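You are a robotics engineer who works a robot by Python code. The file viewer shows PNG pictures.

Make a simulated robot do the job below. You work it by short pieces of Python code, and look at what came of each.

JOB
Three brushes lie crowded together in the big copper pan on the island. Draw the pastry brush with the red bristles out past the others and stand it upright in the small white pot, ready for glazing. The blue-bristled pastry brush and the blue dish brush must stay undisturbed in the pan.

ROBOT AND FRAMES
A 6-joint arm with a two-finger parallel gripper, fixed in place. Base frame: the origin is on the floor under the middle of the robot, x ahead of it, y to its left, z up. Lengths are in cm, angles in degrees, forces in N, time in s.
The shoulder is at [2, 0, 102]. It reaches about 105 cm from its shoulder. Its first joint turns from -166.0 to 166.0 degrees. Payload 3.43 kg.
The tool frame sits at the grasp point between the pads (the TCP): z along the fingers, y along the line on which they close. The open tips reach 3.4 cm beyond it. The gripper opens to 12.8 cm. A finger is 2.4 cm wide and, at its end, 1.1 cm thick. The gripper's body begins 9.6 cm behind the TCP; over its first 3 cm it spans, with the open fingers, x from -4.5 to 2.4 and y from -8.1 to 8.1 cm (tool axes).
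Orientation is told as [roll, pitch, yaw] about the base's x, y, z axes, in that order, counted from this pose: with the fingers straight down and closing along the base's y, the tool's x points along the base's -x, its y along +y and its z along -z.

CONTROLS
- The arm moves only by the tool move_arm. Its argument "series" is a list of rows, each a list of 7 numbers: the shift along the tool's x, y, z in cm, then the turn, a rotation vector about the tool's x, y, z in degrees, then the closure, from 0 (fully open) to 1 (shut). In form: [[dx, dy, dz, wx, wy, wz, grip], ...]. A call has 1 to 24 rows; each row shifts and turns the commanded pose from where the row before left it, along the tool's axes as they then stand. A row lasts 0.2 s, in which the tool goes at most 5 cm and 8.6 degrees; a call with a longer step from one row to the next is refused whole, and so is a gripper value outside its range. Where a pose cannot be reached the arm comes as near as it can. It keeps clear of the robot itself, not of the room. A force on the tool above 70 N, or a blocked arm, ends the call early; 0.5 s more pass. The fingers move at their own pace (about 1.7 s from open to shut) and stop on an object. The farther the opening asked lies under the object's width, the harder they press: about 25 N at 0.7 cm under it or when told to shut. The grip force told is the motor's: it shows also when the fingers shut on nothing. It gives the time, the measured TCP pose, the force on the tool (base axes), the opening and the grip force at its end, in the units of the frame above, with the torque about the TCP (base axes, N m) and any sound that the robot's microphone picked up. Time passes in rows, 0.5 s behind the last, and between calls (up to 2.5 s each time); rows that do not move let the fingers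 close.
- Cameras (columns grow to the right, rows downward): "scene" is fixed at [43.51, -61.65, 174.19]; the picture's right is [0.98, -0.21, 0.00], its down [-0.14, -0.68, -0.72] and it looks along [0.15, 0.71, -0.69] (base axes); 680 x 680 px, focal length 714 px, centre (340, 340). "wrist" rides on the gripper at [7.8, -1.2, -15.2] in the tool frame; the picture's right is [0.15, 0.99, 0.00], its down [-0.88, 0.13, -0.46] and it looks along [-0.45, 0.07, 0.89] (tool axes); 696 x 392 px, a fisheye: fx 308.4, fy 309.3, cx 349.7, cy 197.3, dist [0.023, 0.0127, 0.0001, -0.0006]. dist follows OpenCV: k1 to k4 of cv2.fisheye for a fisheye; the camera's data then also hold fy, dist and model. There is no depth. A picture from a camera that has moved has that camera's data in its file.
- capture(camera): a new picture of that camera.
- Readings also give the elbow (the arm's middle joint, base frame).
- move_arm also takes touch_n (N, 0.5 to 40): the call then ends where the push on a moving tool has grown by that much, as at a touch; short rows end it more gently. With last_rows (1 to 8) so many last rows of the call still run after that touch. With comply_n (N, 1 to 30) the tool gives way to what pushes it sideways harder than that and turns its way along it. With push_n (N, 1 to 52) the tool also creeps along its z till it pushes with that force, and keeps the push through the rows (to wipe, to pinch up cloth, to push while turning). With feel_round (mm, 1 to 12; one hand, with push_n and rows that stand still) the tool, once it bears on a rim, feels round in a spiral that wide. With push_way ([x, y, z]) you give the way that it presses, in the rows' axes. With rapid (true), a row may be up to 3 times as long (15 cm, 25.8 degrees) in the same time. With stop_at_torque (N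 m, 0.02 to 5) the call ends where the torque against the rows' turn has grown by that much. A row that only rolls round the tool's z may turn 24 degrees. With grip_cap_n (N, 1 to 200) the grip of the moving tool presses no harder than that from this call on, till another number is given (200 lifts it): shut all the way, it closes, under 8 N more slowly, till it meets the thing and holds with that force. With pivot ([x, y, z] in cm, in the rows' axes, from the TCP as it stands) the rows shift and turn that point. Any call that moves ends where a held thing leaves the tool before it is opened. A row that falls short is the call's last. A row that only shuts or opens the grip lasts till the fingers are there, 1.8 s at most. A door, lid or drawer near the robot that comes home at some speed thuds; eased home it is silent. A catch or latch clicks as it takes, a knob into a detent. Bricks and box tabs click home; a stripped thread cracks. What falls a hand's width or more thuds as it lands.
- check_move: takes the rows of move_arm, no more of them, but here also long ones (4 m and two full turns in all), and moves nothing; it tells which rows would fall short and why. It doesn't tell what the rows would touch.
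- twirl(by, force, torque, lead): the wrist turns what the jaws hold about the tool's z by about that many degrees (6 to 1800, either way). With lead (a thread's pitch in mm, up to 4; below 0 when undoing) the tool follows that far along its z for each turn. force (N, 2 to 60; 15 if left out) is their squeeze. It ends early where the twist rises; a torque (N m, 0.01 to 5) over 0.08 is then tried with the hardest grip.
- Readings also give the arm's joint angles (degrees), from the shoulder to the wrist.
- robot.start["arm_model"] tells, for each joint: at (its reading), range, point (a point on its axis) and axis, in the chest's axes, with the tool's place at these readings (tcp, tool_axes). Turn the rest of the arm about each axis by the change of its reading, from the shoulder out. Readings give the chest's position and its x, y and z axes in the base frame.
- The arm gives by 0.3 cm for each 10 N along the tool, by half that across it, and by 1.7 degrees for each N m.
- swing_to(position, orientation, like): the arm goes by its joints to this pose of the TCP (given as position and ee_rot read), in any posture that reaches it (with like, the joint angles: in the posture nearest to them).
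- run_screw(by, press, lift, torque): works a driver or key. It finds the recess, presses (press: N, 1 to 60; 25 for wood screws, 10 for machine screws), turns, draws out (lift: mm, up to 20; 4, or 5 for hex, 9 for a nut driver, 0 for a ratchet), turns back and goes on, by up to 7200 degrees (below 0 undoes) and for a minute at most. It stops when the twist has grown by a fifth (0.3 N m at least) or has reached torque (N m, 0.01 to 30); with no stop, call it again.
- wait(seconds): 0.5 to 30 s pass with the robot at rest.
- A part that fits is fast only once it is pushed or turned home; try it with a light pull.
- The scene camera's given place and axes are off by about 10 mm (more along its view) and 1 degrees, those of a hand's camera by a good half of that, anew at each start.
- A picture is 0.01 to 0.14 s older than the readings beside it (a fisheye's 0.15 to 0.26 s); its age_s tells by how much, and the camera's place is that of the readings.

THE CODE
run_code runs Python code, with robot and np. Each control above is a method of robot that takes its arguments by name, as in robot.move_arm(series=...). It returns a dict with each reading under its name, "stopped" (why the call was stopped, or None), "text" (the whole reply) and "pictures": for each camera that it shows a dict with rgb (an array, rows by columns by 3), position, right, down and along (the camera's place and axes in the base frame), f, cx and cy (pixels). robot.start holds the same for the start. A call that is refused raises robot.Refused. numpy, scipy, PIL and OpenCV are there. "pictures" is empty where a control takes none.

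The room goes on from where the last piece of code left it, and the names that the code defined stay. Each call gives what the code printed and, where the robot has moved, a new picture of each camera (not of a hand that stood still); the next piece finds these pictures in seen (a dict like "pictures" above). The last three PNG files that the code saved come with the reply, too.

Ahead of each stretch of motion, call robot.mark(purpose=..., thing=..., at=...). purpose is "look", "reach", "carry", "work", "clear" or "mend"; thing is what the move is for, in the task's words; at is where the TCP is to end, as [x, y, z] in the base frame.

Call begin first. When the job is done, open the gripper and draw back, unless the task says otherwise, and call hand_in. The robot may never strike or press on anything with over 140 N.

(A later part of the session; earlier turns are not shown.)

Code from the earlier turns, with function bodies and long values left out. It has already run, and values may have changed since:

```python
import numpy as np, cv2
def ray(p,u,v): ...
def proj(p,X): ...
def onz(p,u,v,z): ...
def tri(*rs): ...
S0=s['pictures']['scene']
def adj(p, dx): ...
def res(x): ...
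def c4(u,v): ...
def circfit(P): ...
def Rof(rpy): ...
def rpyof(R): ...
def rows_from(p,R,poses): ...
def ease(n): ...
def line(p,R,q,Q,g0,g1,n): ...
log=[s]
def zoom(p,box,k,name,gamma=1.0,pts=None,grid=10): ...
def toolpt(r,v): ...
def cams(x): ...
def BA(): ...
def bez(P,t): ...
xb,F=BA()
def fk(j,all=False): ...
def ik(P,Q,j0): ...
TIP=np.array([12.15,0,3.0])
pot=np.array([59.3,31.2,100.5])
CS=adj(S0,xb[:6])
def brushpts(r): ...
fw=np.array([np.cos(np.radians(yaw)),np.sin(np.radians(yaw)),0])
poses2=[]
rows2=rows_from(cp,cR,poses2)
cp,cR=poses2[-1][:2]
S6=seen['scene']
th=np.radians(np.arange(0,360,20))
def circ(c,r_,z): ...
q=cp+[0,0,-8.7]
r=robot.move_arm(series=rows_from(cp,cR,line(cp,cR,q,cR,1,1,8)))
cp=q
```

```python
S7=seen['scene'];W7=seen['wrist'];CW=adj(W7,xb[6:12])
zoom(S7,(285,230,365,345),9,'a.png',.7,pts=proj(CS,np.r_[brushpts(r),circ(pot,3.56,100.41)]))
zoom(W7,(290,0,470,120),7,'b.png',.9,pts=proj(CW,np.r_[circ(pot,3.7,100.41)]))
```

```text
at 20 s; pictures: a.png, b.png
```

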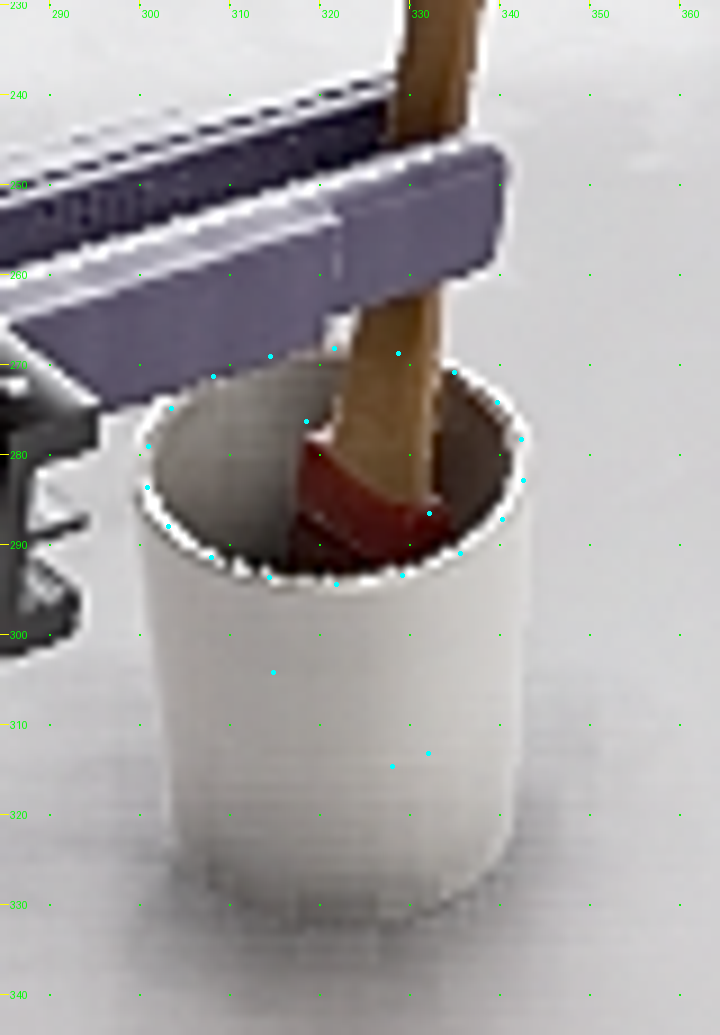

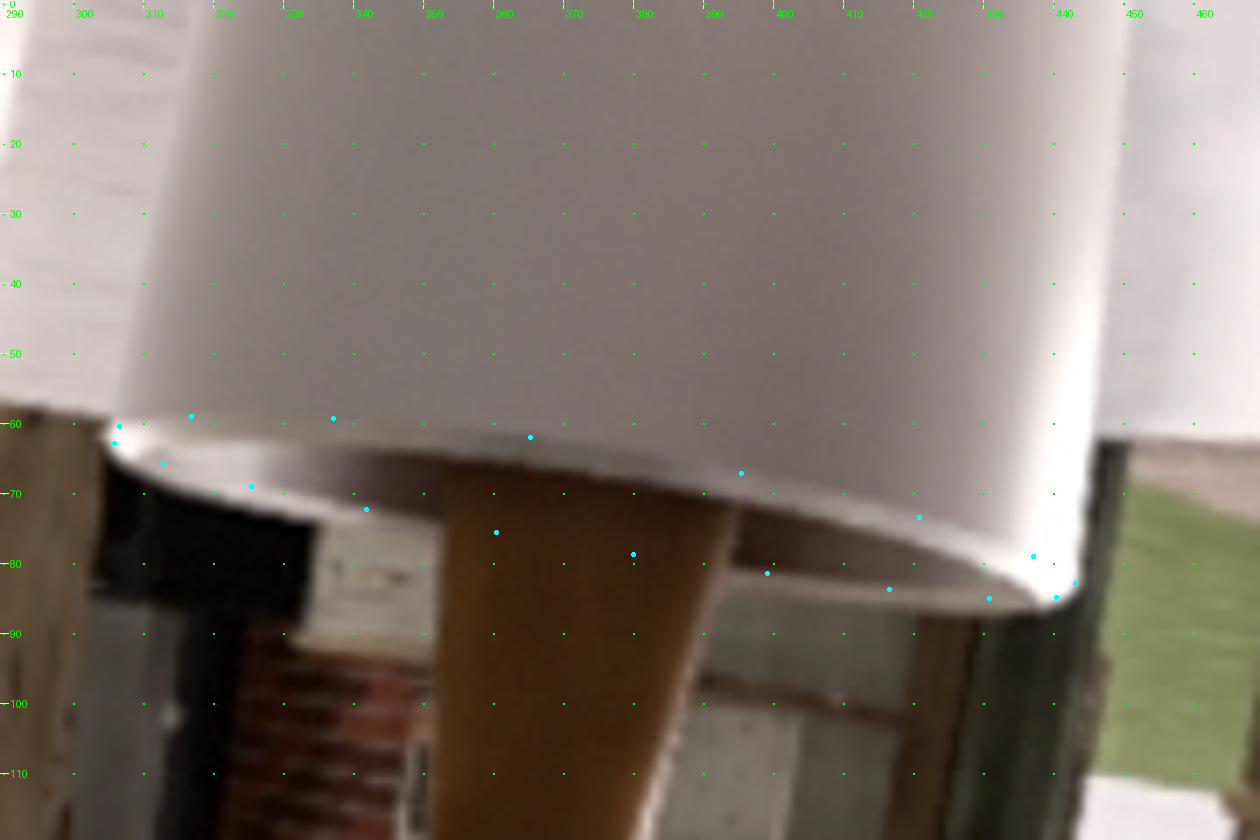

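```python
poses=[(cp+fw*0.4+[0,0,-.45],cR,1),(cp+fw*0.85+[0,0,-.95],cR,1),(cp+fw*1.1+[0,0,-1.35],cR,1)]+[(cp+fw*1.1+[0,0,-1.35-0.15*i],cR,1) for i in range(1,11)]
r=robot.move_arm(series=rows_from(cp,cR,poses),touch_n=2.5);log.append(r);print(r['text'],r['stopped']);print(toolpt(r,TIP))
```

```text
clock: 22.4
position: [59.66, 31.41, 105.14]
ee_rot: [0.6, -80.0, 28.0]
contact_force: [-0.7, -0.2, 1.0]
moment: [0.02, 0.01, 0.01]
finger_gap: 1.6
grasp_force: 25.1
joint angles: [-28.6, 14.5, 0.0, 129.1, -0.1, -43.6, 0.2]
elbow: [13.97, 6.66, 139.46]
joints allow a turn about the tool's z of: [170.0, -170.0]
chest position: [0.08, 0.05, 101.94]
chest axes: [[1.0, 0.0, -0.0002], [0.0, 1.0, 0.0], [0.0002, 0.0, 1.0]]
stopped in row 7: the force on the tool changed by as much as was asked; the commanded pose now lies on the row's line, as far along as the tool got stopped in row 7: the force on the tool changed by as much as was asked; the commanded pose now lies on the row's line, as far along as the tool got
[60.39 31.83 92.65]
at 22 s; pictures: scene, wrist
```

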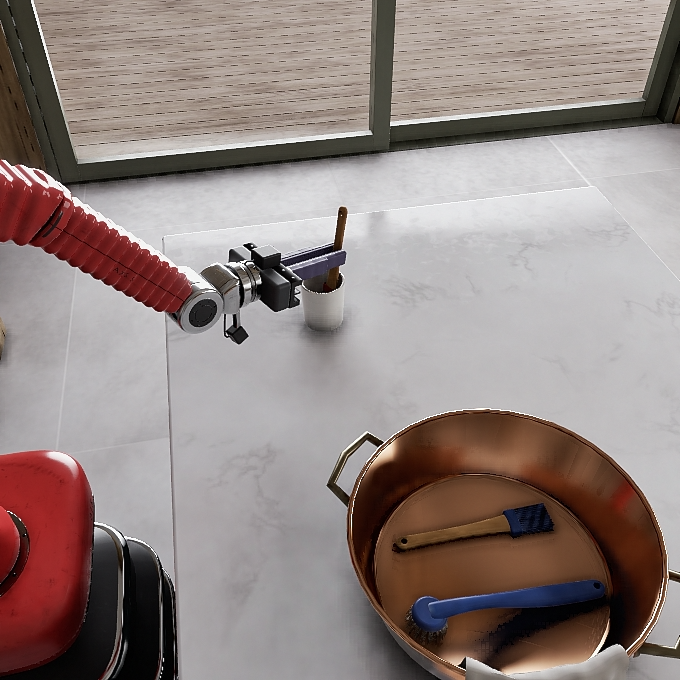

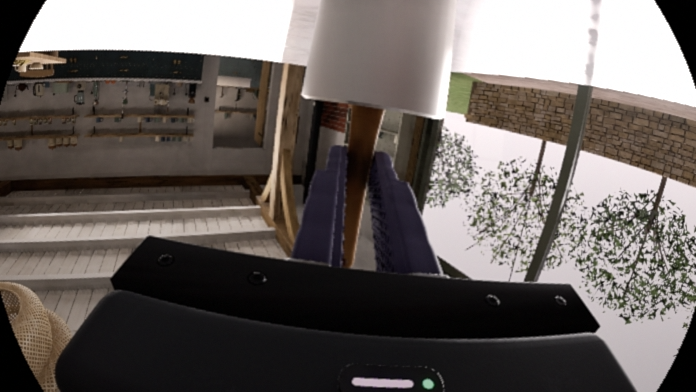

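```python
S8=seen['scene'];W8=seen['wrist'];CW=adj(W8,xb[6:12])
zoom(S8,(285,230,365,345),9,'a.png',.7,pts=proj(CS,np.r_[circ(pot,3.56,100.41),circ(pot,3.3,91.7)]))
zoom(W8,(290,0,470,140),7,'b.png',.9,pts=proj(CW,np.r_[circ(pot,3.75,100.45),circ(pot,3.6,95)]))
```

```text
at 22 s; pictures: a.png, b.png
```

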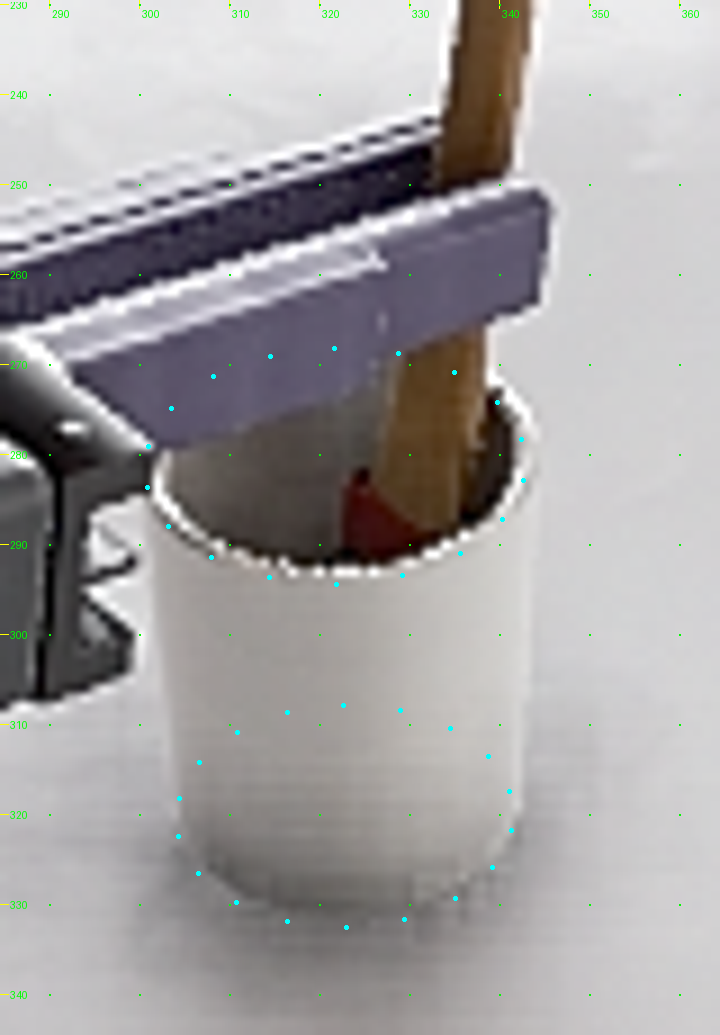

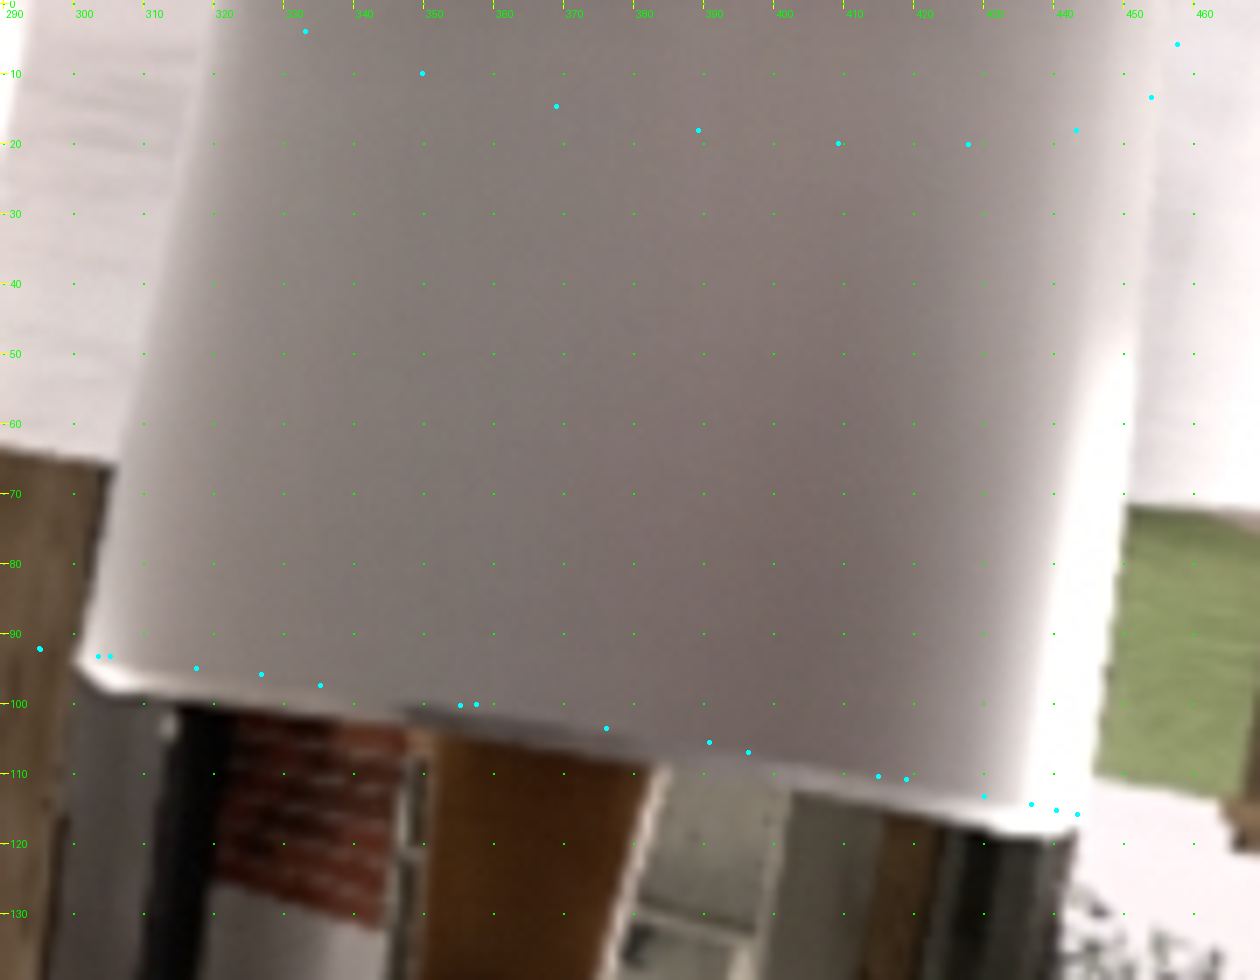

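```python
cp=np.array(r['position']);qb=cp-fw*11+[0,0,9]
robot.mark(purpose='clear',thing='pastry brush with the red bristles',at=qb.tolist())
r=robot.move_arm(series=[[0,0,0,0,0,0,0.82],[0,0,0,0,0,0,0.55]]);log.append(r);print(r['text'],r['stopped'])
S9=r['pictures'].get('scene') or robot.capture(camera='scene')['pictures']['scene']
zoom(S9,(280,190,380,345),7,'a.png',.7)
```

```text
clock: 23.8
position: [59.7, 31.41, 105.1]
ee_rot: [0.7, -80.0, 27.9]
contact_force: [0.0, 0.0, 0.2]
mean force: [0.17, 0.11, 0.23]
moment: [0.0, 0.01, -0.01]
finger_gap: 5.83
grasp_force: 0.1
joint angles: [-28.5, 14.5, 0.0, 129.0, -0.2, -43.5, 0.2]
elbow: [13.97, 6.66, 139.46]
joints allow a turn about the tool's z of: [170.0, -170.0]
chest position: [0.08, 0.05, 101.94]
chest axes: [[1.0, 0.0, -0.0003], [0.0, 1.0, 0.0], [0.0003, 0.0, 1.0]] None
at 24 s; pictures: scene, wrist, a.png
```

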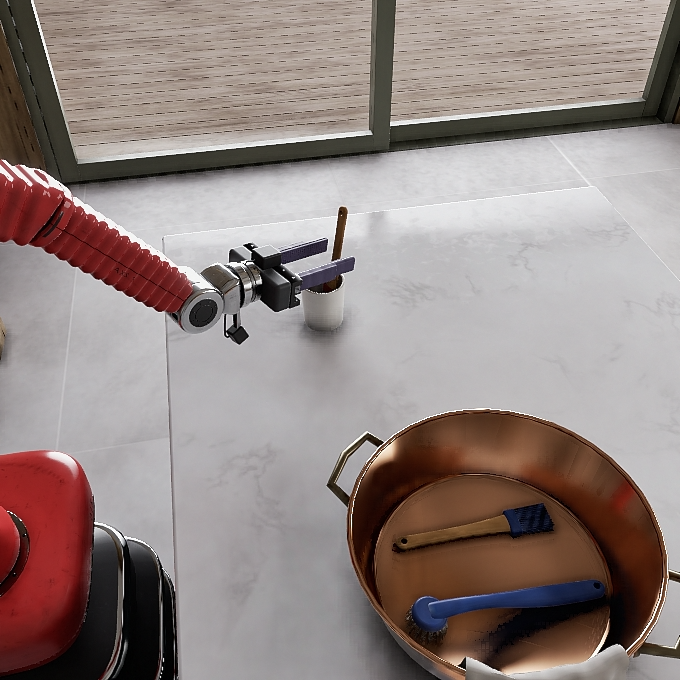

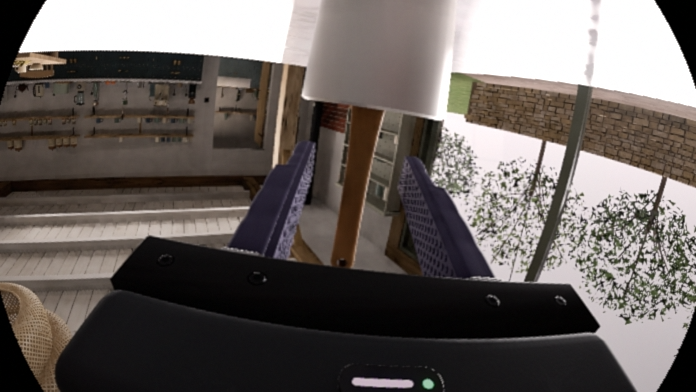

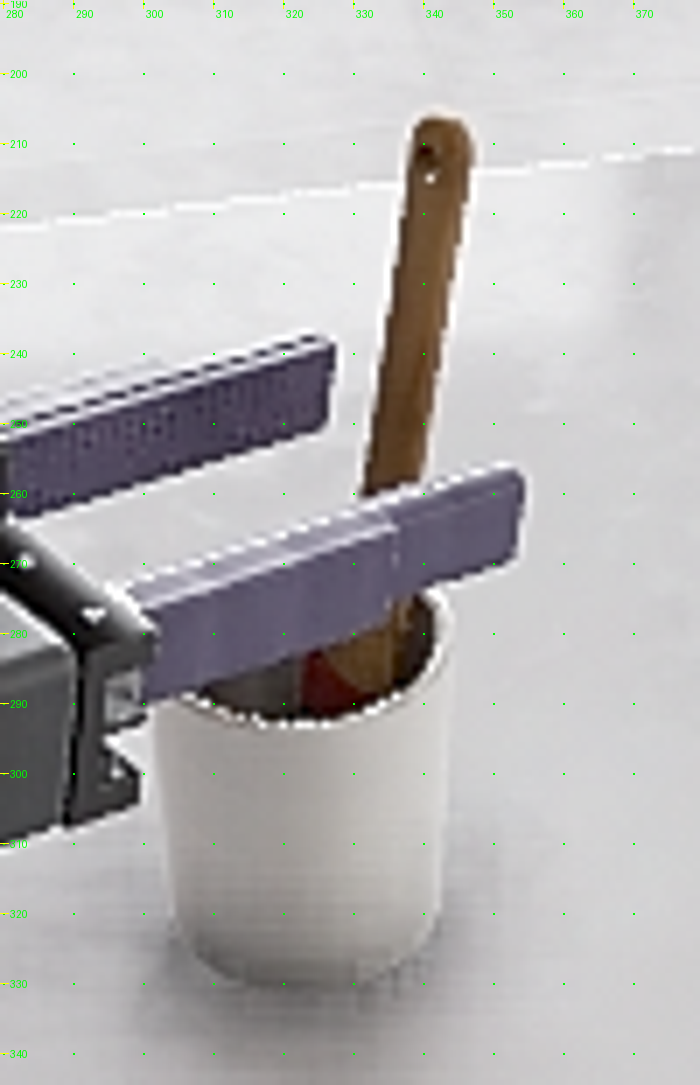

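```python
qb=cp-fw*11+[0,0,13]
print(ik(qb,cR,r['joint angles']))
poses=[(bez([cp,cp-fw*7+[0,0,3.5],qb],t),cR,0.55*max(0,1-1.2*t)) for t in ease(9)]
rows=rows_from(cp,cR,poses);c=robot.check_move(series=rows);print(c['text'])
if 'every row is in reach' in c['text']:
    robot.mark(purpose='clear',thing='pastry brush with the red bristles',at=qb.tolist())
    r=robot.move_arm(series=rows);log.append(r);print(r['text'],r['stopped'])
```

```text
(array([-28.56, -13.93,   0.  , 137.77,   0.03, -23.84,  -0.03]), np.float64(5.456554444549511e-05))
every row is in reach
clock: 26.1
position: [50.15, 26.29, 117.94]
ee_rot: [0.9, -79.9, 27.9]
contact_force: [0.3, 0.0, -1.1]
moment: [0.01, -0.02, -0.02]
finger_gap: 12.78
grasp_force: 0.0
joint angles: [-28.5, -13.6, 0.0, 137.6, -0.3, -24.1, 0.4]
elbow: [-2.83, -3.0, 141.37]
joints allow a turn about the tool's z of: [170.0, -170.0]
chest position: [0.06, 0.05, 101.94]
chest axes: [[1.0, 0.0, -0.0001], [0.0, 1.0, 0.0], [0.0001, 0.0, 1.0]] None
at 26 s; pictures: scene, wrist
```

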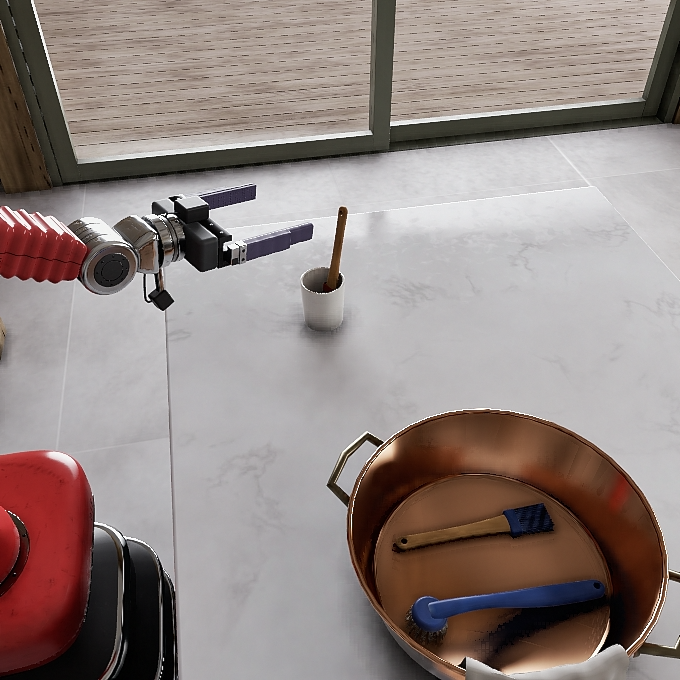

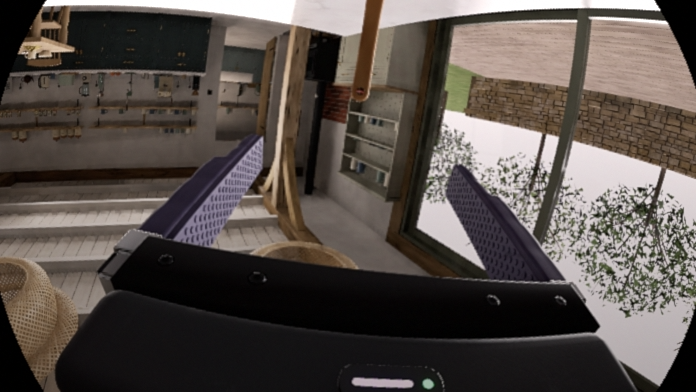

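```python
SA=seen['scene'];WA=seen['wrist']
top,e=tri(ray(CS,342.7,206.5),ray(adj(WA,xb[6:12]),358.5,101))
foot=np.array([60.3,31.8,92.6]);v=top-foot;print(top,e,np.linalg.norm(v),'lean',np.degrees(np.arccos(v[2]/np.linalg.norm(v))))
g=lambda p:cv2.cvtColor(p['rgb'],cv2.COLOR_RGB2GRAY).astype(np.float32)
for n,b in dict(blue_head=(500,498,560,538),blue_end=(388,528,430,556),dish_head=(403,596,452,645),dish_end=(570,574,612,604),pan_handle=(322,428,385,510)).items():
    T=g(S0)[b[1]:b[3],b[0]:b[2]];I=g(SA)[b[1]-5:b[3]+5,b[0]-5:b[2]+5]
    m=cv2.matchTemplate(I,T,cv2.TM_CCOEFF_NORMED);_,mx,_,loc=cv2.minMaxLoc(m);print(n,np.array(loc)-5,round(mx,3))
zoom(SA,(280,190,380,345),7,'a.png',.7)
```

```text
[ 63.32  33.37 113.2 ] [0.09, 0.09] 20.878389242095622 lean 9.398216091824999
blue_head [0 0] 0.999
blue_end [0 0] 0.997
dish_head [0 0] 0.879
dish_end [0 0] 0.992
pan_handle [0 0] 1.0
at 26 s; pictures: a.png
```

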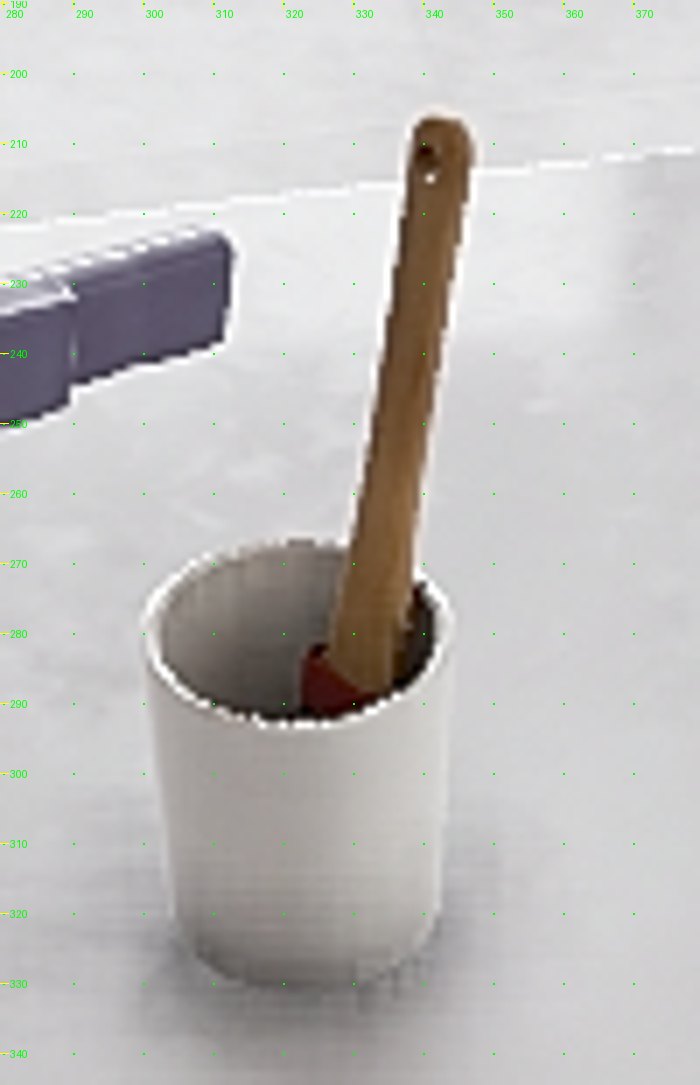

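Request:
hand_in()

```text
Handed in.
```

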